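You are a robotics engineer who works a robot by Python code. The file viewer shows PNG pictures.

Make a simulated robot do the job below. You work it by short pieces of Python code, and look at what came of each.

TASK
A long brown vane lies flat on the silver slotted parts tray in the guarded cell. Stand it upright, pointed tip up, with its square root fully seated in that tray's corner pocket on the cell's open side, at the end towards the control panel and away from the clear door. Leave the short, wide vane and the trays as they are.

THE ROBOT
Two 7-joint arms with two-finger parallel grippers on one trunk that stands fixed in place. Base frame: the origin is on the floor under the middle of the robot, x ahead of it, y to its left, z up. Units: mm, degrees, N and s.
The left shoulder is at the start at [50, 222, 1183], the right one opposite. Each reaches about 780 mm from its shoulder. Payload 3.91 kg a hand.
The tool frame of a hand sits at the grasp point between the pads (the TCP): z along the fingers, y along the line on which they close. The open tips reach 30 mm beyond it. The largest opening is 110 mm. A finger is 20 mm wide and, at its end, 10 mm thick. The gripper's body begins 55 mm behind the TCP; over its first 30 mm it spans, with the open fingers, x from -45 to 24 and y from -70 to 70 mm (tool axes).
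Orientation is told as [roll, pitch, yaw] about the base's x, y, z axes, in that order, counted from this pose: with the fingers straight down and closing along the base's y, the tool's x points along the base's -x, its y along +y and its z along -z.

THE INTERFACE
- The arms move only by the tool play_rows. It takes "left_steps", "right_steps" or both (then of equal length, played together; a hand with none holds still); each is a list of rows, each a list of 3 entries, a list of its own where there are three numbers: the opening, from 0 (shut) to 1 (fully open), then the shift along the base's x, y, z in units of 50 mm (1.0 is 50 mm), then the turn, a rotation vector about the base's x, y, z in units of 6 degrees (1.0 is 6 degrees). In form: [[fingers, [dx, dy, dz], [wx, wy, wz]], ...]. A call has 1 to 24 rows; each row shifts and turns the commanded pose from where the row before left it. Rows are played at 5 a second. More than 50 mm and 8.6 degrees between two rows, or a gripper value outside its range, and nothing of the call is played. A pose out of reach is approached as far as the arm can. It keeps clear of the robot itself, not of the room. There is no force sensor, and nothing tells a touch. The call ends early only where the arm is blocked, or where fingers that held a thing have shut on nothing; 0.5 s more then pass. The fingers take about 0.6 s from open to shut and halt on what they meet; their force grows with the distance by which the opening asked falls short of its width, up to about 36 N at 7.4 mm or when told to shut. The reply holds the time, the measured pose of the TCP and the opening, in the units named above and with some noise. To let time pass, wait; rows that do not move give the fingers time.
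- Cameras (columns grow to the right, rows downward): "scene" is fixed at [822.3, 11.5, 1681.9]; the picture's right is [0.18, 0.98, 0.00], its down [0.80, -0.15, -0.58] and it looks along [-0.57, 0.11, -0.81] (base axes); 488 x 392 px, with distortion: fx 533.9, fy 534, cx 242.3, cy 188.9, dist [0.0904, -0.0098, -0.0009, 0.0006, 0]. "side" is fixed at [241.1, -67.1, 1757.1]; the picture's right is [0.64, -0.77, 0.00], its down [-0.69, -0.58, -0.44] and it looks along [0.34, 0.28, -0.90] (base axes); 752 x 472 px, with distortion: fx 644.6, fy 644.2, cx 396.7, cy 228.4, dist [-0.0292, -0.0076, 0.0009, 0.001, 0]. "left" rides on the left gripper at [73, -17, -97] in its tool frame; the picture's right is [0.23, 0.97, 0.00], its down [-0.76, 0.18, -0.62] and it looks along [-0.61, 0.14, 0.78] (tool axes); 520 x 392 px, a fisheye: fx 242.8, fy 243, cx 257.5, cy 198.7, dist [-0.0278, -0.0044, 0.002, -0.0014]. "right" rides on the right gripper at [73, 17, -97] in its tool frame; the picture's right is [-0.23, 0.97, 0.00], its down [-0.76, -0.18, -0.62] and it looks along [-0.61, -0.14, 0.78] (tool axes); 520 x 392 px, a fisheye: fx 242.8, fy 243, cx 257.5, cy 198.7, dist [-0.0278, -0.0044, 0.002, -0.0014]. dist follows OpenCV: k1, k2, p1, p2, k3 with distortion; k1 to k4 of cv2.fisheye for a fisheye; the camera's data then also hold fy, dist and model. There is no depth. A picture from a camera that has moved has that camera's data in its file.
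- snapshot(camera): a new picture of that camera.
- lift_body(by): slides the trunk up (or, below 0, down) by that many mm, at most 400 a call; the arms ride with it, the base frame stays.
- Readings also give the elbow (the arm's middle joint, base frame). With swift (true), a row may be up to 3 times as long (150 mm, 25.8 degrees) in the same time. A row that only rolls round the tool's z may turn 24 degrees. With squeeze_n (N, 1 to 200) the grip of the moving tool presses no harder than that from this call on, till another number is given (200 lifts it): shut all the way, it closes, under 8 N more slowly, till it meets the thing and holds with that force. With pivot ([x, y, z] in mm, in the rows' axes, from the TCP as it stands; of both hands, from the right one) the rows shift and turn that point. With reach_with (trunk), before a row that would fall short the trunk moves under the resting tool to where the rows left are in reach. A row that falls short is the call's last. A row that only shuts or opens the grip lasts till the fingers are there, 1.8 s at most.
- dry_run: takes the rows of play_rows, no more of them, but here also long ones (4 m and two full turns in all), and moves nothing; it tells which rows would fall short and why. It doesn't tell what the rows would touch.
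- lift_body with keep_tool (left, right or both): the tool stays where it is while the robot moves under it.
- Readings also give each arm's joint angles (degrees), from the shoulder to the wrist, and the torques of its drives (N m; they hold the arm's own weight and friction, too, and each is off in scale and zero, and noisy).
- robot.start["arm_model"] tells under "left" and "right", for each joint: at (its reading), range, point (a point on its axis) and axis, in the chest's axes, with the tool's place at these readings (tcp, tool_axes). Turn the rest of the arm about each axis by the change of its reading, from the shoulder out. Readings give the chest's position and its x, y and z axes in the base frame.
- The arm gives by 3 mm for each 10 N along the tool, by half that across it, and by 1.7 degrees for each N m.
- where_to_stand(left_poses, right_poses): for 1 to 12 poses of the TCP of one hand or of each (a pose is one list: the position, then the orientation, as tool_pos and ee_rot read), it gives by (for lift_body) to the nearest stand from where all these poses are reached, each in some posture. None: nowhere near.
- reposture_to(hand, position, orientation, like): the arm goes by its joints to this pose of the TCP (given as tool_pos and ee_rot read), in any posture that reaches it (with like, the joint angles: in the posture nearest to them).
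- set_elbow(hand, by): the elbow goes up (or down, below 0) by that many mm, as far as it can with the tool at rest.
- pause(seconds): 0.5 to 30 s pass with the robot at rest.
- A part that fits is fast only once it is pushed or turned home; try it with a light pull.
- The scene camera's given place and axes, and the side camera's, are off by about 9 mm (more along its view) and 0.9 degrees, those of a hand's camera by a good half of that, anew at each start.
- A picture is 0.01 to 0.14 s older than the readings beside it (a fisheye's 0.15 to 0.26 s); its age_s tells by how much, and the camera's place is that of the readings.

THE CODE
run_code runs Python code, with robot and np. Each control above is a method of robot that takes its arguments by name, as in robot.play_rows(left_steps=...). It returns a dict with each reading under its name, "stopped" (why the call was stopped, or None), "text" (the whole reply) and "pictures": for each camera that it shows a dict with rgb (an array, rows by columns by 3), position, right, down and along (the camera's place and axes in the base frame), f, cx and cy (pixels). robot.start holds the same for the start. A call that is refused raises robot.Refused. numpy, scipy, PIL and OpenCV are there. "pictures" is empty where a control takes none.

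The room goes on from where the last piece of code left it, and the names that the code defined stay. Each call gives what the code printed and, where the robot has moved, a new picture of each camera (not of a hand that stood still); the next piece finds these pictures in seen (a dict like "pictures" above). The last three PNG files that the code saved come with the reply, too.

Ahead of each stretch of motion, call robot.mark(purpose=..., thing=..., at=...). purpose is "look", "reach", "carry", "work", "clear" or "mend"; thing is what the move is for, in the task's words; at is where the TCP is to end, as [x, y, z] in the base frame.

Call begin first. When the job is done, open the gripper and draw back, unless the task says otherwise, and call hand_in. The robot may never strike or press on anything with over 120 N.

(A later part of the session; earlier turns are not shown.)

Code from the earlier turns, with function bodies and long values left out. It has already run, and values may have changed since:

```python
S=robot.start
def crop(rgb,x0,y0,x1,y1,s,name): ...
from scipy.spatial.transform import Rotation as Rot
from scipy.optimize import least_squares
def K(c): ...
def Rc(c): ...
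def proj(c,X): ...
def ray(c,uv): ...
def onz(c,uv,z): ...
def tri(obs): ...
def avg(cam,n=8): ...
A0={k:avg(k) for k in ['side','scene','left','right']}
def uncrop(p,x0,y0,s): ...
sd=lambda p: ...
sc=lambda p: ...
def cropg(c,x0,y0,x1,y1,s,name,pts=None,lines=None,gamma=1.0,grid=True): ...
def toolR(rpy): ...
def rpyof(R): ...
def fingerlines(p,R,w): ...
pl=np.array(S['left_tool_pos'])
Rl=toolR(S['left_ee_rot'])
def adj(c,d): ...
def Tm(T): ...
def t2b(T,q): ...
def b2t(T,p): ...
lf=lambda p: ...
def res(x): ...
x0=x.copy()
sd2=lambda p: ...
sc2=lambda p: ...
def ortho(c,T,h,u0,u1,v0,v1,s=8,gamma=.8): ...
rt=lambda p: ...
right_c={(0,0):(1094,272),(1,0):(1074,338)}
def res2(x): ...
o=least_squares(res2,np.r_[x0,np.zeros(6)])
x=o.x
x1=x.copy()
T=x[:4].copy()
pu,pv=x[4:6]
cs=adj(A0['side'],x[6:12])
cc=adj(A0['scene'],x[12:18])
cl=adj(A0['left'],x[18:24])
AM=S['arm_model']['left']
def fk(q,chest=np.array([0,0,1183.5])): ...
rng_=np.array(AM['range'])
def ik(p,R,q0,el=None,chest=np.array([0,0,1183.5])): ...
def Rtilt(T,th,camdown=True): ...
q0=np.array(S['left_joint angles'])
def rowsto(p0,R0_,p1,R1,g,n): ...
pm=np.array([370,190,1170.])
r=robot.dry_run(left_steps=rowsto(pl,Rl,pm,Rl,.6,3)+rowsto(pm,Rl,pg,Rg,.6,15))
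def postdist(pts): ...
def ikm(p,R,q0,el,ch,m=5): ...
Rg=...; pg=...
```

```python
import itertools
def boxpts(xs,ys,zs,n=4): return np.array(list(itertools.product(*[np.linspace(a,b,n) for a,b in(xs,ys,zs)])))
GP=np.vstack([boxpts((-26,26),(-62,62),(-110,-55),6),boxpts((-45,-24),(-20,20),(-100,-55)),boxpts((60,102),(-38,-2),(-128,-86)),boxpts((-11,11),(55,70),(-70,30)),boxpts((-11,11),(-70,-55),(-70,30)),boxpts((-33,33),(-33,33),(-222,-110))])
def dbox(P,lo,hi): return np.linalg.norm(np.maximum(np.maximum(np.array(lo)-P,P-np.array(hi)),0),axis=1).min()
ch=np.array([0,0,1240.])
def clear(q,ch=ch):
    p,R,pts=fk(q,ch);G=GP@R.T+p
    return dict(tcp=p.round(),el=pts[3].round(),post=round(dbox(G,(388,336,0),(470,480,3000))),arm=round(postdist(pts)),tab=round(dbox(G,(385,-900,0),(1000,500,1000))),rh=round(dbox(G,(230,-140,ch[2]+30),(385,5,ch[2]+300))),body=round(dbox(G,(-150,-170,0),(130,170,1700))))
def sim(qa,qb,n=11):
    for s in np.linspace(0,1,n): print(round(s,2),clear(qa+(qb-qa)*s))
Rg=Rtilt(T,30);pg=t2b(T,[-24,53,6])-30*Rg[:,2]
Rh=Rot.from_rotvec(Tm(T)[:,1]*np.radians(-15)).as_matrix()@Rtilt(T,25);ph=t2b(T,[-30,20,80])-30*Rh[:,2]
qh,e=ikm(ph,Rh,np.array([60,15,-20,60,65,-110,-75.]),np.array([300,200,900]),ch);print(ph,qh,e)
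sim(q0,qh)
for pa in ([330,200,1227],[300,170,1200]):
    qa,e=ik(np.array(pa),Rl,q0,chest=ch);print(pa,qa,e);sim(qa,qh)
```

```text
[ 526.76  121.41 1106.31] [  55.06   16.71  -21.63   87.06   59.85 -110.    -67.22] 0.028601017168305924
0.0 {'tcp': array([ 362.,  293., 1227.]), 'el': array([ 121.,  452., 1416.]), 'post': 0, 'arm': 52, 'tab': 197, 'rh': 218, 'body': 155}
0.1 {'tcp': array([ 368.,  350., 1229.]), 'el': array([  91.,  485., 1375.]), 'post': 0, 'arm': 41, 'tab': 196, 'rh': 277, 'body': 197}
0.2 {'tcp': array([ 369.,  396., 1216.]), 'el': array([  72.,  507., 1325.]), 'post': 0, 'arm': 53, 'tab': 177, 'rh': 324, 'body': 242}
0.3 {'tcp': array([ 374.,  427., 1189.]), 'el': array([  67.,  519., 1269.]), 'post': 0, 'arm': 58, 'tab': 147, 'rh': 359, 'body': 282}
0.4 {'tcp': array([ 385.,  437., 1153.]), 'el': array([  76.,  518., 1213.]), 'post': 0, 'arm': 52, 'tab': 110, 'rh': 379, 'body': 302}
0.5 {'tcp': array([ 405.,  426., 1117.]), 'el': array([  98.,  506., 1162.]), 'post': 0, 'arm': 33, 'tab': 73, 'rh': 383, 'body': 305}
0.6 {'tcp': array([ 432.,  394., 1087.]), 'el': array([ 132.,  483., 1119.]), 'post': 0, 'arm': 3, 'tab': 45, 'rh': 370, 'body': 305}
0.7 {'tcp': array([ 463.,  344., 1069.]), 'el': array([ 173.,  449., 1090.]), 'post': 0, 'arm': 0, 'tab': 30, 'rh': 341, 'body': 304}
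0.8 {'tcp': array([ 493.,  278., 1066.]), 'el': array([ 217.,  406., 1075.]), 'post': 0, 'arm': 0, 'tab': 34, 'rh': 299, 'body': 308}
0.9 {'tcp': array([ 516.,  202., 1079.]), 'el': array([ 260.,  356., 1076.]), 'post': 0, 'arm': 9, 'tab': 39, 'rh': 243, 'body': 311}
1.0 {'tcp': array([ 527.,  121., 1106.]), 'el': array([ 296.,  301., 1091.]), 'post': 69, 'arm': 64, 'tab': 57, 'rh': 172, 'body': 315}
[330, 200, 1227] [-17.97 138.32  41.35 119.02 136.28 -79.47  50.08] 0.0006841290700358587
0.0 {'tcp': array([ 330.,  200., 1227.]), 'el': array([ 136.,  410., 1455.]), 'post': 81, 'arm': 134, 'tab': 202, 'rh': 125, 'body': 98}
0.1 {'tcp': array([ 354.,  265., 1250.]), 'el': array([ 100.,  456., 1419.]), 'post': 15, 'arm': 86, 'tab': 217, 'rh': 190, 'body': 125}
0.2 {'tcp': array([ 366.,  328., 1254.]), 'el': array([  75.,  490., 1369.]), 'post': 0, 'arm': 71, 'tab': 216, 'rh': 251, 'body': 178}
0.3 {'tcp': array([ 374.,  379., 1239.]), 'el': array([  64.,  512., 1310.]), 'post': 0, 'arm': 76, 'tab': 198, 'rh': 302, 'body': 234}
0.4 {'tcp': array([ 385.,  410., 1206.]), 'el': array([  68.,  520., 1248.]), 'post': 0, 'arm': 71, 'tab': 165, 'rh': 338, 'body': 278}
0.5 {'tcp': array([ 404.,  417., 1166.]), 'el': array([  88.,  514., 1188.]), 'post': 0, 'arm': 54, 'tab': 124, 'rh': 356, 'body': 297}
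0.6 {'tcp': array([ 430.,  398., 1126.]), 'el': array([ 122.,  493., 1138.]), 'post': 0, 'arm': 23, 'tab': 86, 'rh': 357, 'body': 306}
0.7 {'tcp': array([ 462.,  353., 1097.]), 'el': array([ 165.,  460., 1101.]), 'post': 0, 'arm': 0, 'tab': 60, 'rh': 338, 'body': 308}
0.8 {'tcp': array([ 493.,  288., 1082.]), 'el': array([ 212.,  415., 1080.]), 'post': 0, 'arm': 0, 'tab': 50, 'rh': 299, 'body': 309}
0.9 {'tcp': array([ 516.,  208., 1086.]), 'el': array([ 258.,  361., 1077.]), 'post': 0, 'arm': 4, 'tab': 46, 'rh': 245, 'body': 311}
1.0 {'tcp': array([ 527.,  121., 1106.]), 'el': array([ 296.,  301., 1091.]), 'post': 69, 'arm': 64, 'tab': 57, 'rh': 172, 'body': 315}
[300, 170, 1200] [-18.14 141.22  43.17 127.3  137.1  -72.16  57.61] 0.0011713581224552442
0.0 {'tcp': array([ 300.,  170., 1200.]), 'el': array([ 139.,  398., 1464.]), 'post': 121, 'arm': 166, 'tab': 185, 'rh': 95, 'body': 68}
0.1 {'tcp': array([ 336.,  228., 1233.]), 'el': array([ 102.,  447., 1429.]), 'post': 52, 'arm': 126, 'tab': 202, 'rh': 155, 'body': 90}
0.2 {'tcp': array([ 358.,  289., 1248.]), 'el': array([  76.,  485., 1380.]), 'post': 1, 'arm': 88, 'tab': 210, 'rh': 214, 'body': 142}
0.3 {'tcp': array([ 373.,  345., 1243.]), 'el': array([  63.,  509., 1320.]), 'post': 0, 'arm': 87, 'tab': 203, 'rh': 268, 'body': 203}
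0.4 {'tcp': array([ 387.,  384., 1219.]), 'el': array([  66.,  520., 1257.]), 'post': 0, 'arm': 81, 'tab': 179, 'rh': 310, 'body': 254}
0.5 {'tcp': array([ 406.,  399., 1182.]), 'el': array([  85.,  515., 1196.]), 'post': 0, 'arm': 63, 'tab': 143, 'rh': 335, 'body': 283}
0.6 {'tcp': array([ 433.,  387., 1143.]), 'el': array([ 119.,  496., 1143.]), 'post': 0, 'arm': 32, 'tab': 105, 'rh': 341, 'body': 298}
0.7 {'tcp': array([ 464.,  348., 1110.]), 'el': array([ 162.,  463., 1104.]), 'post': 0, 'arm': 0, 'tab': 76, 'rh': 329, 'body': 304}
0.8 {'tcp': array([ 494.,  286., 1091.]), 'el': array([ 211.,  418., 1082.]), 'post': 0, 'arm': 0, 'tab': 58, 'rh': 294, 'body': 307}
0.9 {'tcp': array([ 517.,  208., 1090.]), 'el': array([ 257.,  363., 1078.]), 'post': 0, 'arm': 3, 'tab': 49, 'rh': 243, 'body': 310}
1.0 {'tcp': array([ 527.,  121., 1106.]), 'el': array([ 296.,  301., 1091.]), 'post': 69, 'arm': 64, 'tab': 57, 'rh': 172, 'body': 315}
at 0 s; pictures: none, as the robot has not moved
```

```python
AX=np.array(AM['axis'],float);AX/=np.linalg.norm(AX,axis=1)[:,None];PT=np.array(AM['point'],float);AT=np.array(AM['at']);TA=np.array(AM['tool_axes']).T
KX=[np.array([[0,-a[2],a[1]],[a[2],0,-a[0]],[-a[1],a[0],0]]) for a in AX];KX2=[k@k for k in KX]
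def fk(q,chest=np.array([0,0,1183.5])):
    R=np.eye(3);t=np.zeros(3);pts=[];d=np.radians(np.array(q)-AT)
    for i in range(7):
        pts.append(R@PT[i]+t+chest);Ri=np.eye(3)+np.sin(d[i])*KX[i]+(1-np.cos(d[i]))*KX2[i]
        t=t+R@(PT[i]-Ri@PT[i]);R=R@Ri
    return R@AM['tcp']+t+chest,R@TA,np.array(pts)
ch0=np.array([0,0,1183.5])
Rh=Rtilt(T,25);ph=t2b(T,[-24,30,55])-30*Rh[:,2]
for lean in(0,8,15):
    Rh_=Rot.from_rotvec(Tm(T)[:,1]*np.radians(-lean)).as_matrix()@Rtilt(T,25);ph_=t2b(T,[-24,35,55])-30*Rh_[:,2]
    qq,e=ikm(ph_,Rh_,np.array([60,15,-20,60,65,-110,-75.]),np.array([300,200,900]),ch,3);print(lean,qq,e,clear(qq))
    if lean==8: qh,Rh,ph=qq,Rh_,ph_
def cost(qm):
    r=[];ss=np.linspace(0,1,13)
    for leg,(qa,qb,c) in enumerate(((q0,qm,ch0),(qm,qh,ch))):
        pp_,RR,_=fk(qa,c)
        for s in ss[1:]:
            p,R,pts=fk(qa+(qb-qa)*s,c);G=GP@R.T+p
            need=min(40,s*110) if leg==0 else 40
            r+=[max(0,need-dbox(G,(388,336,0),(470,480,3000)))*5,max(0,(75 if s<.8 or leg==0 else 58)-postdist(pts))*5,max(0,40-dbox(G,(385,-900,0),(1000,500,1000)))*5,max(0,40-dbox(G,(-150,-170,0),(130,170,1700)))*5,max(0,40-dbox(G,(230,-140,c[2]+30),(385,5,c[2]+300)))*5]
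            r+=list(p-pp_)+list((R-RR).ravel()*60);pp_,RR=p,R
    return np.array(r)
best=None
for qi in ([0,70,10,130,100,-95,30],[10,40,0,125,80,-100,0],[-10,90,20,135,100,-90,40]):
    o=least_squares(cost,np.array(qi,float),bounds=(rng_[:,0]+6,rng_[:,1]-6),max_nfev=60);print(o.cost,o.x)
    if best is None or o.cost<best.cost: best=o
qm=best.x
for s in np.linspace(0,1,11): q=q0+(qm-q0)*s;print(clear(q,ch0),rpyof(fk(q)[1]))
for s in np.linspace(0,1,11): q=qm+(qh-qm)*s;print(clear(q,ch),rpyof(fk(q)[1]))
```

```text
0 [  63.82   16.94  -30.76   66.93   67.26 -112.    -68.43] 0.0312721270446801 {'tcp': array([ 543.,  133., 1082.]), 'el': array([ 316.,  299., 1128.]), 'post': 85, 'arm': 60, 'tab': 50, 'rh': 208, 'body': 340}
8 [  56.85   15.43  -21.86   76.94   59.   -112.    -70.92] 0.027919129169270123 {'tcp': array([ 539.,  134., 1082.]), 'el': array([ 302.,  294., 1098.]), 'post': 73, 'arm': 63, 'tab': 41, 'rh': 201, 'body': 336}
15 [  51.05   12.6   -14.5    84.63   51.51 -112.    -74.97] 0.024523158445037 {'tcp': array([ 536.,  135., 1081.]), 'el': array([ 289.,  282., 1072.]), 'post': 64, 'arm': 74, 'tab': 32, 'rh': 197, 'body': 325}
22833.382802775403 [  52.6     7.06   11.59  138.    112.64 -109.     36.78]
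22833.38280300694 [  52.6     7.06   11.59  138.    112.64 -109.     36.79]
291787.8220197744 [ -31.58  -15.71  141.    138.    158.   -109.     62.01]
{'tcp': array([ 362.,  293., 1170.]), 'el': array([ 121.,  452., 1360.]), 'post': 0, 'arm': 52, 'tab': 141, 'rh': 218, 'body': 155} [-0.02 -0.06  0.06]
{'tcp': array([ 345.,  312., 1172.]), 'el': array([  91.,  487., 1315.]), 'post': 2, 'arm': 56, 'tab': 137, 'rh': 240, 'body': 157} [-8.1  -2.91  1.93]
{'tcp': array([ 331.,  320., 1168.]), 'el': array([  72.,  510., 1261.]), 'post': 19, 'arm': 80, 'tab': 128, 'rh': 245, 'body': 161} [-16.57  -5.77   2.35]
{'tcp': array([ 321.,  315., 1162.]), 'el': array([  67.,  520., 1200.]), 'post': 31, 'arm': 98, 'tab': 117, 'rh': 239, 'body': 163} [-25.05  -9.06   1.36]
{'tcp': array([ 315.,  300., 1157.]), 'el': array([  77.,  516., 1141.]), 'post': 37, 'arm': 110, 'tab': 108, 'rh': 223, 'body': 160} [-33.18 -13.17  -0.88]
{'tcp': array([ 312.,  275., 1157.]), 'el': array([ 101.,  500., 1086.]), 'post': 41, 'arm': 115, 'tab': 104, 'rh': 200, 'body': 153} [-40.6  -18.36  -4.19]
{'tcp': array([ 308.,  244., 1164.]), 'el': array([ 136.,  471., 1042.]), 'post': 43, 'arm': 115, 'tab': 108, 'rh': 171, 'body': 141} [-46.97 -24.77  -8.41]
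{'tcp': array([ 302.,  208., 1178.]), 'el': array([ 178.,  430., 1012.]), 'post': 46, 'arm': 114, 'tab': 120, 'rh': 140, 'body': 123} [-51.95 -32.38 -13.53]
{'tcp': array([ 290.,  170., 1198.]), 'el': array([222., 381., 999.]), 'post': 66, 'arm': 115, 'tab': 144, 'rh': 110, 'body': 100} [-55.09 -41.02 -19.81]
{'tcp': array([ 269.,  133., 1222.]), 'el': array([ 264.,  324., 1002.]), 'post': 72, 'arm': 113, 'tab': 177, 'rh': 84, 'body': 74} [-55.58 -50.4  -28.01]
{'tcp': array([ 240.,  100., 1246.]), 'el': array([ 296.,  263., 1020.]), 'post': 92, 'arm': 114, 'tab': 219, 'rh': 65, 'body': 39} [-51.55 -60.01 -40.08]
{'tcp': array([ 240.,  100., 1303.]), 'el': array([ 296.,  263., 1076.]), 'post': 92, 'arm': 114, 'tab': 271, 'rh': 65, 'body': 39} [-51.55 -60.01 -40.08]
{'tcp': array([ 276.,   95., 1305.]), 'el': array([ 297.,  266., 1079.]), 'post': 69, 'arm': 105, 'tab': 268, 'rh': 55, 'body': 75} [-44.94 -62.65 -45.67]
{'tcp': array([ 313.,   89., 1301.]), 'el': array([ 298.,  269., 1081.]), 'post': 51, 'arm': 98, 'tab': 259, 'rh': 48, 'body': 112} [-35.74 -64.13 -53.53]
{'tcp': array([ 351.,   84., 1291.]), 'el': array([ 299.,  272., 1083.]), 'post': 35, 'arm': 88, 'tab': 241, 'rh': 42, 'body': 150} [-24.68 -64.06 -63.17]
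{'tcp': array([ 387.,   80., 1275.]), 'el': array([ 299.,  275., 1085.]), 'post': 41, 'arm': 83, 'tab': 224, 'rh': 38, 'body': 184} [-13.51 -62.18 -73.13]
{'tcp': array([ 421.,   79., 1252.]), 'el': array([ 300.,  278., 1087.]), 'post': 48, 'arm': 79, 'tab': 210, 'rh': 43, 'body': 217} [ -3.98 -58.5  -81.88]
{'tcp': array([ 453.,   81., 1224.]), 'el': array([ 301.,  282., 1090.]), 'post': 56, 'arm': 76, 'tab': 193, 'rh': 70, 'body': 248} [  3.05 -53.3  -88.83]
{'tcp': array([ 481.,   87., 1192.]), 'el': array([ 301.,  285., 1092.]), 'post': 65, 'arm': 73, 'tab': 157, 'rh': 108, 'body': 276} [  7.56 -46.95 -94.21]
{'tcp': array([ 505.,   97., 1157.]), 'el': array([ 301.,  288., 1094.]), 'post': 68, 'arm': 70, 'tab': 118, 'rh': 137, 'body': 300} [  9.86 -39.82 -98.57]
{'tcp': array([ 525.,  113., 1120.]), 'el': array([ 302.,  291., 1096.]), 'post': 70, 'arm': 66, 'tab': 78, 'rh': 171, 'body': 320} [  10.22  -32.29 -102.48]
{'tcp': array([ 539.,  134., 1082.]), 'el': array([ 302.,  294., 1098.]), 'post': 73, 'arm': 63, 'tab': 41, 'rh': 201, 'body': 336} [   8.82  -24.74 -106.38]
at 0 s; pictures: none, as the robot has not moved
```

```python
pa=np.array([315,265,1170.]);qa,e=ik(pa,Rl,q0,chest=ch0);print(qa,e)
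Rh=Rot.from_rotvec(Tm(T)[:,1]*np.radians(-15)).as_matrix()@Rtilt(T,22);ph=t2b(T,[-45,5,85])-30*Rh[:,2]
qh,e=ikm(ph,Rh,np.array([60,15,-20,60,65,-110,-75.]),np.array([300,200,900]),ch,4);print(qh,e,clear(qh))
def cost(qm):
    r=[];ss=np.linspace(0,1,13)
    for leg,(qa_,qb,c) in enumerate(((qa,qm,ch),(qm,qh,ch))):
        pp_,RR,_=fk(qa_,c)
        for s in ss[1:]:
            p,R,pts=fk(qa_+(qb-qa_)*s,c);G=GP@R.T+p
            r+=[max(0,40-dbox(G,(388,336,0),(470,480,3000)))*5,max(0,68-postdist(pts))*5,max(0,45-dbox(G,(385,-900,0),(1000,500,1000)))*5,max(0,75-dbox(G,(-150,-170,0),(130,170,1700)))*5,max(0,70-dbox(G,(230,-140,c[2]+30),(385,5,c[2]+300)))*5]
            r+=list(p-pp_)+list((R-RR).ravel()*80);pp_,RR=p,R
    return np.array(r)
o=least_squares(cost,np.array([30,40,10,130,100,-100,20.]),bounds=(rng_[:,0]+6,rng_[:,1]-6),max_nfev=60);print(o.cost,o.x);qm=o.x
for qa_,qb in((qa,qm),(qm,qh)):
  for s in np.linspace(0,1,9): q=qa_+(qb-qa_)*s;print(clear(q,ch),rpyof(fk(q)[1]).round(),q[5:].round())
```

```text
[-10.56 125.6   34.35 121.54 130.1  -87.42  44.91] 0.0005391675375834209
[  55.31   17.58  -25.29   92.82   60.36 -111.    -61.11] 0.029440601331154434 {'tcp': array([ 508.,  109., 1112.]), 'el': array([ 296.,  304., 1092.]), 'post': 77, 'arm': 71, 'tab': 63, 'rh': 145, 'body': 295}
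6535.148024888489 [  33.63   31.27   -3.94  138.     87.51 -109.     33.41]
{'tcp': array([ 315.,  265., 1227.]), 'el': array([ 100.,  458., 1416.]), 'post': 48, 'arm': 104, 'tab': 205, 'rh': 190, 'body': 101} [-0. -0. -0.] [-87.  45.]
{'tcp': array([ 309.,  294., 1214.]), 'el': array([  79.,  491., 1367.]), 'post': 40, 'arm': 93, 'tab': 190, 'rh': 223, 'body': 118} [-5. -2.  1.] [-90.  43.]
{'tcp': array([ 305.,  310., 1195.]), 'el': array([  68.,  512., 1310.]), 'post': 43, 'arm': 100, 'tab': 168, 'rh': 243, 'body': 133} [-10.  -4.   1.] [-93.  42.]
{'tcp': array([ 304.,  310., 1172.]), 'el': array([  68.,  520., 1250.]), 'post': 44, 'arm': 106, 'tab': 142, 'rh': 250, 'body': 141} [-15.  -7.  -1.] [-96.  41.]
{'tcp': array([ 307.,  295., 1151.]), 'el': array([  80.,  515., 1190.]), 'post': 42, 'arm': 108, 'tab': 116, 'rh': 243, 'body': 141} [-20.  -9.  -4.] [-98.  39.]
{'tcp': array([ 314.,  268., 1136.]), 'el': array([ 102.,  497., 1136.]), 'post': 43, 'arm': 105, 'tab': 94, 'rh': 224, 'body': 132} [-24. -13.  -8.] [-101.   38.]
{'tcp': array([ 321.,  230., 1130.]), 'el': array([ 134.,  467., 1091.]), 'post': 39, 'arm': 101, 'tab': 82, 'rh': 195, 'body': 117} [-28. -18. -13.] [-104.   36.]
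{'tcp': array([ 326.,  184., 1135.]), 'el': array([ 170.,  426., 1058.]), 'post': 57, 'arm': 106, 'tab': 81, 'rh': 158, 'body': 100} [-30. -25. -19.] [-106.   35.]
{'tcp': array([ 325.,  135., 1151.]), 'el': array([ 208.,  375., 1039.]), 'post': 75, 'arm': 125, 'tab': 95, 'rh': 115, 'body': 85} [-30. -32. -26.] [-109.   33.]
{'tcp': array([ 325.,  135., 1151.]), 'el': array([ 208.,  375., 1039.]), 'post': 75, 'arm': 125, 'tab': 95, 'rh': 115, 'body': 85} [-30. -32. -26.] [-109.   33.]
{'tcp': array([ 352.,  133., 1151.]), 'el': array([ 220.,  367., 1042.]), 'post': 64, 'arm': 106, 'tab': 98, 'rh': 120, 'body': 119} [-25. -36. -35.] [-109.   22.]
{'tcp': array([ 379.,  130., 1149.]), 'el': array([ 232.,  358., 1047.]), 'post': 51, 'arm': 91, 'tab': 102, 'rh': 123, 'body': 154} [-18. -38. -45.] [-109.   10.]
{'tcp': array([ 404.,  126., 1145.]), 'el': array([ 244.,  350., 1052.]), 'post': 38, 'arm': 80, 'tab': 105, 'rh': 125, 'body': 188} [-11. -39. -57.] [-110.   -2.]
{'tcp': array([ 428.,  123., 1140.]), 'el': array([ 255.,  341., 1059.]), 'post': 46, 'arm': 73, 'tab': 107, 'rh': 128, 'body': 212} [ -3. -38. -68.] [-110.  -14.]
{'tcp': array([ 450.,  119., 1134.]), 'el': array([ 266.,  332., 1066.]), 'post': 59, 'arm': 68, 'tab': 99, 'rh': 131, 'body': 237} [  4. -36. -79.] [-110.  -26.]
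{'tcp': array([ 471.,  115., 1127.]), 'el': array([ 276.,  322., 1074.]), 'post': 68, 'arm': 67, 'tab': 86, 'rh': 135, 'body': 260} [ 10. -32. -90.] [-110.  -37.]
{'tcp': array([ 491.,  111., 1120.]), 'el': array([ 286.,  313., 1082.]), 'post': 72, 'arm': 67, 'tab': 74, 'rh': 140, 'body': 278} [  14.  -27. -100.] [-111.  -49.]
{'tcp': array([ 508.,  109., 1112.]), 'el': array([ 296.,  304., 1092.]), 'post': 77, 'arm': 71, 'tab': 63, 'rh': 145, 'body': 295} [  16.  -21. -109.] [-111.  -61.]
at 0 s; pictures: none, as the robot has not moved
```

```python
def camd(q):
    p,R,pts=fk(q);c=p+R@[82,-19,-108];a=pts[4]-pts[5];a/=np.linalg.norm(a);d=c-pts[5]
    return np.linalg.norm(d-max(0,d@a)*a)
def cost2(qm):
    return np.r_[cost(qm),[max(0,64-camd(a+(b-a)*s))*8 for a,b in((qa,qm),(qm,qh)) for s in np.linspace(0,1,13)]]
for qi in ([30,40,10,130,100,-100,20.],[30,40,10,130,90,-100,-30.]):
  o=least_squares(cost2,np.array(qi),bounds=(rng_[:,0]+6,rng_[:,1]-6),max_nfev=60);print(o.cost,o.x)
qm=o.x
for qa_,qb in((qa,qm),(qm,qh)):
  for s in np.linspace(0,1,9): q=qa_+(qb-qa_)*s;print(clear(q,ch),rpyof(fk(q)[1]).round(),q[5:].round(),round(camd(q)))
print(proj(cs,pl+Rl@[82,-19,-108]))
print('carry')
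def Rcarry(T,s,th0=30,th1=60,lean=30):
    R=Rot.from_rotvec(Tm(T)[:,1]*np.radians(-lean*np.sin(np.pi*s)**.8)).as_matrix()@Rtilt(T,th0+(th1-th0)*s)
    return R@Rot.from_rotvec([0,0,-np.pi*s]).as_matrix()
q=np.array([57,16,-23,63,62,-110,-78.])
for s in np.linspace(0,1,11):
    R=Rcarry(T,s);tip=t2b(T,[-24*(1-s),53*(1-s)-15*np.sin(np.pi*s),45+25*np.sin(np.pi*s)]);q,e=ikm(tip-30*R[:,2],R,q,np.array([300,270,1000]),ch,4)
    print(q.round(),round(e,1),clear(q),round(camd(q)))
```

```text
7483.983308736986 [ 28.46  33.87  -6.26 138.    96.16 -94.29  17.86]
7483.9833497286 [ 28.46  33.87  -6.26 138.    96.16 -94.29  17.86]
{'tcp': array([ 315.,  265., 1227.]), 'el': array([ 100.,  458., 1416.]), 'post': 48, 'arm': 104, 'tab': 205, 'rh': 190, 'body': 101} [-0. -0. -0.] [-87.  45.] 110
{'tcp': array([ 311.,  288., 1211.]), 'el': array([  80.,  490., 1368.]), 'post': 40, 'arm': 91, 'tab': 184, 'rh': 218, 'body': 118} [-6. -2. -1.] [-88.  42.] 108
{'tcp': array([ 307.,  298., 1190.]), 'el': array([  69.,  511., 1313.]), 'post': 39, 'arm': 96, 'tab': 158, 'rh': 233, 'body': 133} [-13.  -5.  -3.] [-89.  38.] 106
{'tcp': array([ 306.,  292., 1168.]), 'el': array([  68.,  520., 1254.]), 'post': 41, 'arm': 101, 'tab': 130, 'rh': 234, 'body': 142} [-19.  -8.  -6.] [-90.  35.] 103
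{'tcp': array([ 308.,  273., 1148.]), 'el': array([  77.,  516., 1195.]), 'post': 43, 'arm': 102, 'tab': 105, 'rh': 224, 'body': 141} [-26. -12. -10.] [-91.  31.] 100
{'tcp': array([ 311.,  241., 1135.]), 'el': array([  95.,  500., 1141.]), 'post': 39, 'arm': 100, 'tab': 86, 'rh': 202, 'body': 132} [-31. -18. -16.] [-92.  28.] 97
{'tcp': array([ 313.,  199., 1131.]), 'el': array([ 121.,  472., 1093.]), 'post': 44, 'arm': 97, 'tab': 79, 'rh': 173, 'body': 117} [-35. -24. -22.] [-93.  25.] 94
{'tcp': array([ 311.,  151., 1138.]), 'el': array([ 152.,  434., 1056.]), 'post': 50, 'arm': 104, 'tab': 82, 'rh': 137, 'body': 99} [-38. -33. -29.] [-93.  21.] 91
{'tcp': array([ 302.,  101., 1155.]), 'el': array([ 186.,  386., 1031.]), 'post': 75, 'arm': 125, 'tab': 103, 'rh': 100, 'body': 84} [-39. -42. -37.] [-94.  18.] 88
{'tcp': array([ 302.,  101., 1155.]), 'el': array([ 186.,  386., 1031.]), 'post': 75, 'arm': 125, 'tab': 103, 'rh': 100, 'body': 84} [-39. -42. -37.] [-94.  18.] 88
{'tcp': array([ 336.,  102., 1152.]), 'el': array([ 201.,  377., 1034.]), 'post': 62, 'arm': 107, 'tab': 101, 'rh': 110, 'body': 122} [-30. -46. -46.] [-96.   8.] 79
{'tcp': array([ 367.,  104., 1147.]), 'el': array([ 216.,  367., 1039.]), 'post': 43, 'arm': 92, 'tab': 104, 'rh': 120, 'body': 159} [-20. -47. -56.] [-98.  -2.] 71
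{'tcp': array([ 396.,  105., 1141.]), 'el': array([ 231.,  357., 1044.]), 'post': 40, 'arm': 81, 'tab': 105, 'rh': 120, 'body': 186} [ -9. -47. -67.] [-101.  -12.] 65
{'tcp': array([ 423.,  105., 1135.]), 'el': array([ 245.,  346., 1051.]), 'post': 49, 'arm': 73, 'tab': 106, 'rh': 122, 'body': 213} [ -0. -44. -77.] [-103.  -22.] 63
{'tcp': array([ 448.,  106., 1129.]), 'el': array([ 259.,  336., 1060.]), 'post': 61, 'arm': 69, 'tab': 92, 'rh': 127, 'body': 238} [  7. -40. -87.] [-105.  -31.] 65
{'tcp': array([ 470.,  106., 1122.]), 'el': array([ 272.,  326., 1069.]), 'post': 73, 'arm': 67, 'tab': 80, 'rh': 134, 'body': 260} [ 12. -34. -95.] [-107.  -41.] 70
{'tcp': array([ 491.,  107., 1117.]), 'el': array([ 284.,  315., 1080.]), 'post': 74, 'arm': 67, 'tab': 70, 'rh': 140, 'body': 278} [  15.  -28. -102.] [-109.  -51.] 77
{'tcp': array([ 508.,  109., 1112.]), 'el': array([ 296.,  304., 1092.]), 'post': 77, 'arm': 71, 'tab': 63, 'rh': 145, 'body': 295} [  16.  -21. -109.] [-111.  -61.] 84
[[106.52 223.69]]
carry
[  62.   18.  -27.   64.   69. -111.  -73.] 0.0 {'tcp': array([ 547.,  153., 1071.]), 'el': array([ 310.,  308., 1122.]), 'post': 78, 'arm': 43, 'tab': 40, 'rh': 235, 'body': 344} 96
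[  53.   14.  -13.   76.   59. -111.  -60.] 0.0 {'tcp': array([ 543.,  145., 1077.]), 'el': array([ 292.,  291., 1080.]), 'post': 45, 'arm': 56, 'tab': 45, 'rh': 218, 'body': 340} 83
[  48.    9.   -4.   83.   53. -111.  -47.] 0.0 {'tcp': array([ 540.,  137., 1083.]), 'el': array([ 281.,  267., 1057.]), 'post': 43, 'arm': 72, 'tab': 49, 'rh': 203, 'body': 331} 70
[  45.    8.   -2.   86.   55. -108.  -33.] 0.0 {'tcp': array([ 539.,  130., 1086.]), 'el': array([ 273.,  262., 1046.]), 'post': 37, 'arm': 74, 'tab': 43, 'rh': 194, 'body': 318} 61
[  44.    8.   -1.   87.   57. -105.  -17.] 0.0 {'tcp': array([ 539.,  124., 1088.]), 'el': array([ 268.,  263., 1041.]), 'post': 32, 'arm': 73, 'tab': 33, 'rh': 188, 'body': 296} 58
[  44.    8.   -1.   85.   60. -103.   -0.] 0.0 {'tcp': array([ 541.,  118., 1088.]), 'el': array([ 268.,  263., 1040.]), 'post': 27, 'arm': 72, 'tab': 22, 'rh': 189, 'body': 285} 64
[  44.    8.   -1.   82.   63. -103.   17.] 0.0 {'tcp': array([ 543.,  114., 1086.]), 'el': array([ 271.,  263., 1043.]), 'post': 29, 'arm': 72, 'tab': 12, 'rh': 195, 'body': 288} 76
[  46.    8.   -2.   77.   65. -104.   36.] 0.0 {'tcp': array([ 547.,  111., 1082.]), 'el': array([ 277.,  262., 1050.]), 'post': 36, 'arm': 71, 'tab': 7, 'rh': 182, 'body': 306} 92
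[  49.    8.   -2.   70.   67. -105.   55.] 0.0 {'tcp': array([ 551.,  109., 1076.]), 'el': array([ 286.,  262., 1061.]), 'post': 49, 'arm': 71, 'tab': 5, 'rh': 177, 'body': 333} 105
[  53.    8.   -3.   60.   69. -107.   75.] 0.0 {'tcp': array([ 556.,  108., 1069.]), 'el': array([ 297.,  260., 1077.]), 'post': 71, 'arm': 72, 'tab': 14, 'rh': 198, 'body': 360} 114
[  59.    7.   -5.   45.   71. -109.   96.] 0.0 {'tcp': array([ 561.,  107., 1060.]), 'el': array([ 313.,  257., 1104.]), 'post': 107, 'arm': 75, 'tab': 36, 'rh': 235, 'body': 356} 118
at 0 s; pictures: none, as the robot has not moved
```

```python
def show(r):
    print(r['stopped'],{k:r[k] for k in r if k.startswith('left') or k in('clock','chest position')})
pm,Rm,_=fk(qm,ch)
robot.mark(purpose='reach',thing='long brown vane',at=[float(v) for v in pg])
r=robot.play_rows(left_steps=rowsto(pl,Rl,pa,Rl,.5,3));show(r)
r=robot.lift_body(by=56);show(r)
q1=np.array(r['left_joint angles']);ch=np.array(r['chest position'])
cl_=[clear(q1+(qm-q1)*s,ch) for s in np.linspace(0,1,15)];mn={k:min(c[k] for c in cl_) for k in('post','arm','tab','rh','body')};print(mn)
if mn['post']>28:
    pm,Rm,_=fk(qm,ch)
    r=robot.reposture_to(hand='left',position=pm.tolist(),orientation=rpyof(Rm).tolist(),like=qm.tolist());show(r);print(r['text'][:300])
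```

```text
None {'clock': 1.1, 'left_tool_pos': [314.7, 264.8, 1169.6], 'left_ee_rot': [0.0, -0.2, 0.0], 'left_width': 55.4, 'left_joint angles': [-10.5, 125.8, 34.2, 121.4, 130.2, -87.3, 44.8], 'left_joint torques': [6.6, 5.09, 4.25, -3.39, 0.11, -0.13, -0.09], 'left_elbow': [100.2, 458.9, 1359.2], "left joints allow a turn about the tool's z of": [230.0, -140.0], 'chest position': [0.4, 1.2, 1183.7]}
None {'clock': 2.4, 'left_tool_pos': [315.2, 264.5, 1225.7], 'left_ee_rot': [-0.1, -0.1, 0.0], 'left_width': 55.4, 'left_joint angles': [-10.7, 125.6, 34.4, 121.3, 130.2, -87.6, 44.8], 'left_joint torques': [6.51, 6.02, 4.48, -3.31, 0.1, -0.14, -0.11], 'left_elbow': [98.6, 455.0, 1417.6], 'chest position': [0.0, -0.5, 1239.0]}
{'post': 39, 'arm': 90, 'tab': 77, 'rh': 99, 'body': 84}
None {'clock': 5.4, 'left_tool_pos': [302.0, 100.5, 1153.3], 'left_ee_rot': [-38.6, -42.7, -37.0], 'left_width': 55.4, 'left_joint angles': [59.3, 70.6, -50.3, 138.0, 114.3, -53.8, 6.4], 'left_joint torques': [6.68, 3.17, 5.1, -0.04, 0.42, 0.57, -0.08], 'left_elbow': [153.6, 499.7, 1193.2], 'chest position': [-0.1, -0.6, 1239.1]}
clock: 5.4
left_tool_pos: [302.0, 100.5, 1153.3]
left_ee_rot: [-38.6, -42.7, -37.0]
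left_width: 55.4
left_joint angles: [59.3, 70.6, -50.3, 138.0, 114.3, -53.8, 6.4]
left_joint torques: [6.68, 3.17, 5.1, -0.04, 0.42, 0.57, -0.08]
left_elbow: [153.6, 499.7, 1193.2]
right_tool_pos: [334.9, -68.6, 1299
at 5 s; pictures: scene, right, left, side
```

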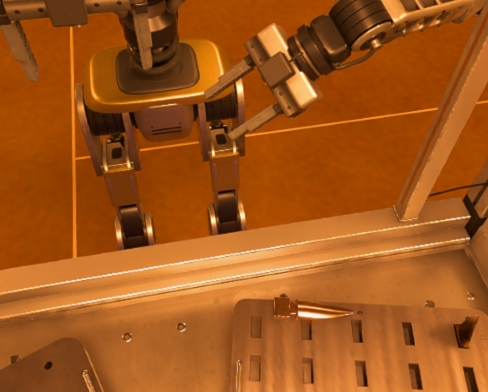

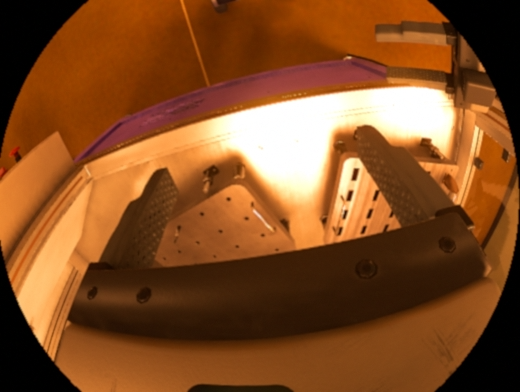

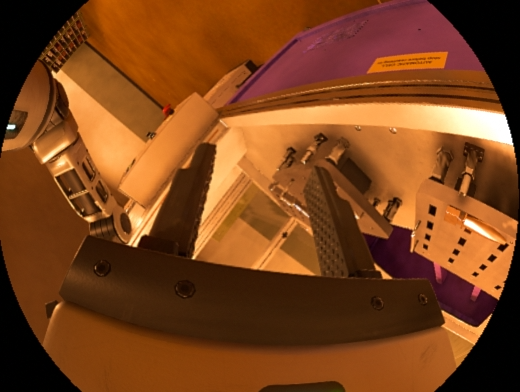

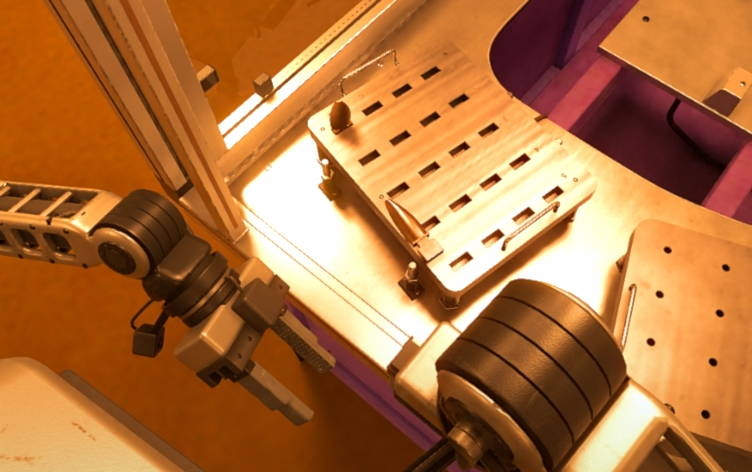

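```python
def avgall(cams=('side','scene','left','right'),n=6):
    out={};rs=[]
    for cam in cams:
        L=[]
        for i in range(n):
            r=robot.snapshot(camera=cam);L.append(r['pictures'][cam]);rs.append(r)
        c=dict(L[-1]); c['f32']=np.mean([l['rgb'].astype(np.float32) for l in L],0); c['rgb']=np.clip(c['f32']+.5,0,255).astype(np.uint8)
        for k in ['position','right','down','along']: c[k]=np.mean([l[k] for l in L],0)
        out[cam]=c
    if 'left_tool_pos' in rs[0]:
        out['p']=np.mean([r['left_tool_pos'] for r in rs],0);out['R']=Rot.from_matrix([toolR(r['left_ee_rot']) for r in rs]).mean().as_matrix()
        out['w']=np.mean([r['left_width'] for r in rs]);out['q']=np.mean([r['left_joint angles'] for r in rs],0);out['tau']=np.mean([r['left_joint torques'] for r in rs],0)
        out['sd']=np.std([r['left_tool_pos'] for r in rs],0)
    return out
A1=avgall();print({k:A1[k] for k in A1 if k in('p','w','q','sd')})
def jac(q):
    p,R,_=fk(q,ch);J=np.zeros((6,7))
    for i in range(7):
        d=q.copy();d[i]+=.01;a,b,_=fk(d,ch);J[:,i]=np.r_[a-p,Rot.from_matrix(b@R.T).as_rotvec()*300]/.01
    return J
def mnstep(q,p,R,m=1):
    q=q.copy()
    for it in range(6):
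        a,b,_=fk(q,ch);e=np.r_[p-a,Rot.from_matrix(R@b.T).as_rotvec()*300];J=jac(q);dq=np.linalg.pinv(J)@e
        bad=((q+dq<rng_[:,0]+m)&(q<=rng_[:,0]+m+1e-6))|((q+dq>rng_[:,1]-m)&(q>=rng_[:,1]-m-1e-6))
        if bad.any(): J[:,bad]=0;dq=np.linalg.pinv(J)@e
        q=np.clip(q+dq,rng_[:,0]+m,rng_[:,1]-m)
    return q
def swivel(q,dz):
    p,R,pts=fk(q,ch);z=pts[3][2]+dz
    for i in range(400):
        n=np.linalg.svd(jac(q))[2][-1];z0=fk(q,ch)[2][3][2]
        if abs(z0-z)<2:break
        if (fk(q+n*.1,ch)[2][3][2]-z0)*(z-z0)<0:n=-n
        q=mnstep(q+n,p,R)
    return q
def simrows(q,rows,every=1):
    p,R,_=fk(q,ch)
    for i,r_ in enumerate(rows):
        for k in range(2):
            p=p+np.array(r_[1])*25;R=Rot.from_rotvec(np.radians(np.array(r_[2])*3)).as_matrix()@R;q=mnstep(q,p,R)
        if i%every==every-1 or i==len(rows)-1: print(i,q.round(),clear(q,ch),round(camd(q)))
    return q
qn=np.array(r['left_joint angles']);pn=np.array(r['left_tool_pos']);Rn=toolR(r['left_ee_rot'])
for dz in(-170,-215):
    q=swivel(qn,dz);print(dz,q,clear(q,ch),camd(q))
    q=simrows(q,rowsto(pn,Rn,ph,Rh,.5,12)+rowsto(ph,Rh,pg,Rg,.5,6),2)
```

```text
{}
-170 [ 28.03  31.42  -5.08 138.    95.23 -96.54  17.73] {'tcp': array([ 302.,  100., 1154.]), 'el': array([ 187.,  375., 1023.]), 'post': 76, 'arm': 126, 'tab': 102, 'rh': 99, 'body': 84} 84.95324714808837
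1 [  35.   31.  -11.  130.   93. -100.    6.] {'tcp': array([ 337.,  101., 1147.]), 'el': array([ 213.,  371., 1039.]), 'post': 56, 'arm': 102, 'tab': 97, 'rh': 114, 'body': 132} 72
3 [  41.   30.  -16.  122.   89. -103.   -6.] {'tcp': array([ 371.,  102., 1140.]), 'el': array([ 235.,  366., 1054.]), 'post': 48, 'arm': 83, 'tab': 98, 'rh': 115, 'body': 170} 62
5 [  46.   29.  -21.  114.   85. -105.  -19.] {'tcp': array([ 406.,  104., 1133.]), 'el': array([ 254.,  359., 1071.]), 'post': 62, 'arm': 69, 'tab': 98, 'rh': 116, 'body': 202} 58
7 [  52.   28.  -26.  107.   80. -106.  -32.] {'tcp': array([ 440.,  105., 1126.]), 'el': array([ 271.,  352., 1087.]), 'post': 75, 'arm': 59, 'tab': 92, 'rh': 122, 'body': 236} 63
9 [  56.   26.  -31.  100.   75. -105.  -44.] {'tcp': array([ 474.,  107., 1120.]), 'el': array([ 285.,  345., 1103.]), 'post': 75, 'arm': 51, 'tab': 77, 'rh': 132, 'body': 267} 75
11 [  61.   25.  -36.   93.   70. -103.  -57.] {'tcp': array([ 509.,  108., 1113.]), 'el': array([ 297.,  337., 1118.]), 'post': 78, 'arm': 49, 'tab': 64, 'rh': 144, 'body': 296} 88
13 [  60.   25.  -36.   84.   72. -103.  -62.] {'tcp': array([ 522.,  123., 1086.]), 'el': array([ 295.,  336., 1114.]), 'post': 69, 'arm': 39, 'tab': 43, 'rh': 179, 'body': 317} 93
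15 [  60.   24.  -36.   75.   74. -103.  -68.] {'tcp': array([ 535.,  137., 1059.]), 'el': array([ 297.,  332., 1113.]), 'post': 70, 'arm': 33, 'tab': 22, 'rh': 215, 'body': 333} 98
17 [  61.   22.  -36.   63.   75. -103.  -75.] {'tcp': array([ 548.,  152., 1033.]), 'el': array([ 303.,  323., 1118.]), 'post': 79, 'arm': 31, 'tab': 1, 'rh': 252, 'body': 344} 102
-215 [  27.59   14.44    2.39  138.     89.38 -114.     18.45] {'tcp': array([ 302.,  100., 1154.]), 'el': array([201., 297., 993.]), 'post': 76, 'arm': 126, 'tab': 102, 'rh': 99, 'body': 84} 63.42752195525277
1 [  33.   17.   -3.  130.   86. -114.    6.] {'tcp': array([ 337.,  101., 1147.]), 'el': array([ 221.,  309., 1011.]), 'post': 56, 'arm': 108, 'tab': 97, 'rh': 114, 'body': 132} 50
3 [  38.   19.   -9.  122.   83. -114.   -7.] {'tcp': array([ 371.,  102., 1140.]), 'el': array([ 240.,  318., 1030.]), 'post': 48, 'arm': 94, 'tab': 98, 'rh': 115, 'body': 170} 42
5 [  43.   20.  -14.  114.   79. -114.  -20.] {'tcp': array([ 406.,  104., 1133.]), 'el': array([ 257.,  321., 1049.]), 'post': 62, 'arm': 82, 'tab': 98, 'rh': 116, 'body': 202} 42
7 [  48.   21.  -19.  107.   74. -113.  -33.] {'tcp': array([ 440.,  105., 1126.]), 'el': array([ 272.,  321., 1067.]), 'post': 75, 'arm': 72, 'tab': 92, 'rh': 122, 'body': 236} 53
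9 [  53.   21.  -24.  100.   69. -111.  -47.] {'tcp': array([ 474.,  107., 1120.]), 'el': array([ 286.,  320., 1085.]), 'post': 75, 'arm': 64, 'tab': 77, 'rh': 132, 'body': 267} 69
11 [  57.   21.  -30.   93.   64. -108.  -59.] {'tcp': array([ 509.,  108., 1113.]), 'el': array([ 297.,  317., 1102.]), 'post': 78, 'arm': 61, 'tab': 64, 'rh': 144, 'body': 296} 85
13 [  57.   21.  -29.   84.   66. -107.  -64.] {'tcp': array([ 522.,  123., 1086.]), 'el': array([ 295.,  318., 1099.]), 'post': 69, 'arm': 52, 'tab': 43, 'rh': 179, 'body': 317} 91
15 [  57.   20.  -29.   75.   68. -107.  -69.] {'tcp': array([ 535.,  137., 1059.]), 'el': array([ 297.,  316., 1101.]), 'post': 70, 'arm': 44, 'tab': 22, 'rh': 215, 'body': 333} 96
17 [  59.   19.  -30.   63.   69. -107.  -76.] {'tcp': array([ 548.,  152., 1033.]), 'el': array([ 303.,  310., 1107.]), 'post': 79, 'arm': 41, 'tab': 1, 'rh': 252, 'body': 344} 101
at 5 s; pictures: none, as the robot has not moved
```

```python
A1['p']=pn;A1['R']=Rn;A1['w']=55.4;A0['p']=pl;A0['R']=Rl;A0['w']=109.7
FL=fingerlines(pn,Rn,55.4)
PL=[[[a,b,z] for z in np.linspace(977,1500,10)] for a,b in((391,338),(420,338),(391,368))]
cropg(A1['side'],130,170,360,440,5,'a.png',lines=[proj(cs,l) for l in FL+PL])
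cropg(A1['scene'],190,10,350,150,8,'b.png',lines=[proj(cc,l) for l in FL],gamma=.7)
c=adj(A1['left'],x1[18:24])
def pocket(i,j,L=30.8,W=13.3,h=0): return t2b(T,np.array([[-L/2,-W/2,h],[L/2,-W/2,h],[L/2,W/2,h],[-L/2,W/2,h],[-L/2,-W/2,h]])+[i*pu,j*pv,0])
cropg(A1['left'],400,170,520,300,9,'c.png',lines=[proj(c,pocket(i,j)) for i in range(4) for j in range(5)])
Rh=Rot.from_rotvec(Tm(T)[:,1]*np.radians(-18)).as_matrix()@Rtilt(T,15);ph=t2b(T,[-35,10,65])-30*Rh[:,2]
q=swivel(qn,-175);q=simrows(q,rowsto(pn,Rn,ph,Rh,.5,12),2)
q=swivel(q,-40);print(q,clear(q,ch))
Rg=Rtilt(T,28);pg=t2b(T,[-24,53,6])-30*Rg[:,2];ppre=pg+[0,0,22]
q=simrows(q,rowsto(ph,Rh,ppre,Rg,.5,6)+rowsto(ppre,Rg,pg,Rg,.5,2),2)
```

```text
1 [  35.   29.  -11.  130.   91. -102.    6.] {'tcp': array([ 338.,  101., 1144.]), 'el': array([ 215.,  365., 1036.]), 'post': 58, 'arm': 103, 'tab': 94, 'rh': 114, 'body': 132} 69
3 [  41.   29.  -17.  122.   86. -105.   -7.] {'tcp': array([ 374.,  102., 1134.]), 'el': array([ 237.,  361., 1053.]), 'post': 54, 'arm': 86, 'tab': 92, 'rh': 116, 'body': 171} 59
5 [  47.   28.  -23.  115.   81. -106.  -19.] {'tcp': array([ 410.,  104., 1124.]), 'el': array([ 256.,  355., 1069.]), 'post': 72, 'arm': 73, 'tab': 90, 'rh': 118, 'body': 204} 56
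7 [  52.   27.  -29.  108.   75. -106.  -32.] {'tcp': array([ 446.,  105., 1114.]), 'el': array([ 272.,  350., 1086.]), 'post': 79, 'arm': 64, 'tab': 76, 'rh': 123, 'body': 238} 63
9 [  56.   26.  -34.  101.   69. -104.  -45.] {'tcp': array([ 481.,  106., 1103.]), 'el': array([ 285.,  343., 1101.]), 'post': 82, 'arm': 57, 'tab': 58, 'rh': 131, 'body': 269} 76
11 [  60.   25.  -40.   94.   62. -101.  -57.] {'tcp': array([ 517.,  108., 1093.]), 'el': array([ 296.,  336., 1114.]), 'post': 86, 'arm': 56, 'tab': 42, 'rh': 144, 'body': 295} 90
[  52.42   13.66  -24.4    94.38   47.64 -112.58  -64.79] {'tcp': array([ 517.,  108., 1093.]), 'el': array([ 292.,  284., 1076.]), 'post': 86, 'arm': 92, 'tab': 42, 'rh': 144, 'body': 295}
1 [  54.   14.  -22.   86.   52. -113.  -68.] {'tcp': array([ 527.,  122., 1081.]), 'el': array([ 295.,  285., 1081.]), 'post': 74, 'arm': 80, 'tab': 35, 'rh': 176, 'body': 318} 89
3 [  56.   14.  -20.   76.   55. -114.  -72.] {'tcp': array([ 537.,  137., 1068.]), 'el': array([ 300.,  286., 1090.]), 'post': 72, 'arm': 70, 'tab': 29, 'rh': 206, 'body': 336} 92
5 [  59.   14.  -21.   64.   59. -114.  -76.] {'tcp': array([ 547.,  151., 1055.]), 'el': array([ 308.,  289., 1106.]), 'post': 80, 'arm': 60, 'tab': 23, 'rh': 238, 'body': 344} 96
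7 [  57.   15.  -21.   64.   59. -112.  -78.] {'tcp': array([ 547.,  151., 1033.]), 'el': array([ 303.,  289., 1097.]), 'post': 80, 'arm': 59, 'tab': 1, 'rh': 248, 'body': 344} 99
at 5 s; pictures: a.png, b.png, c.png
```

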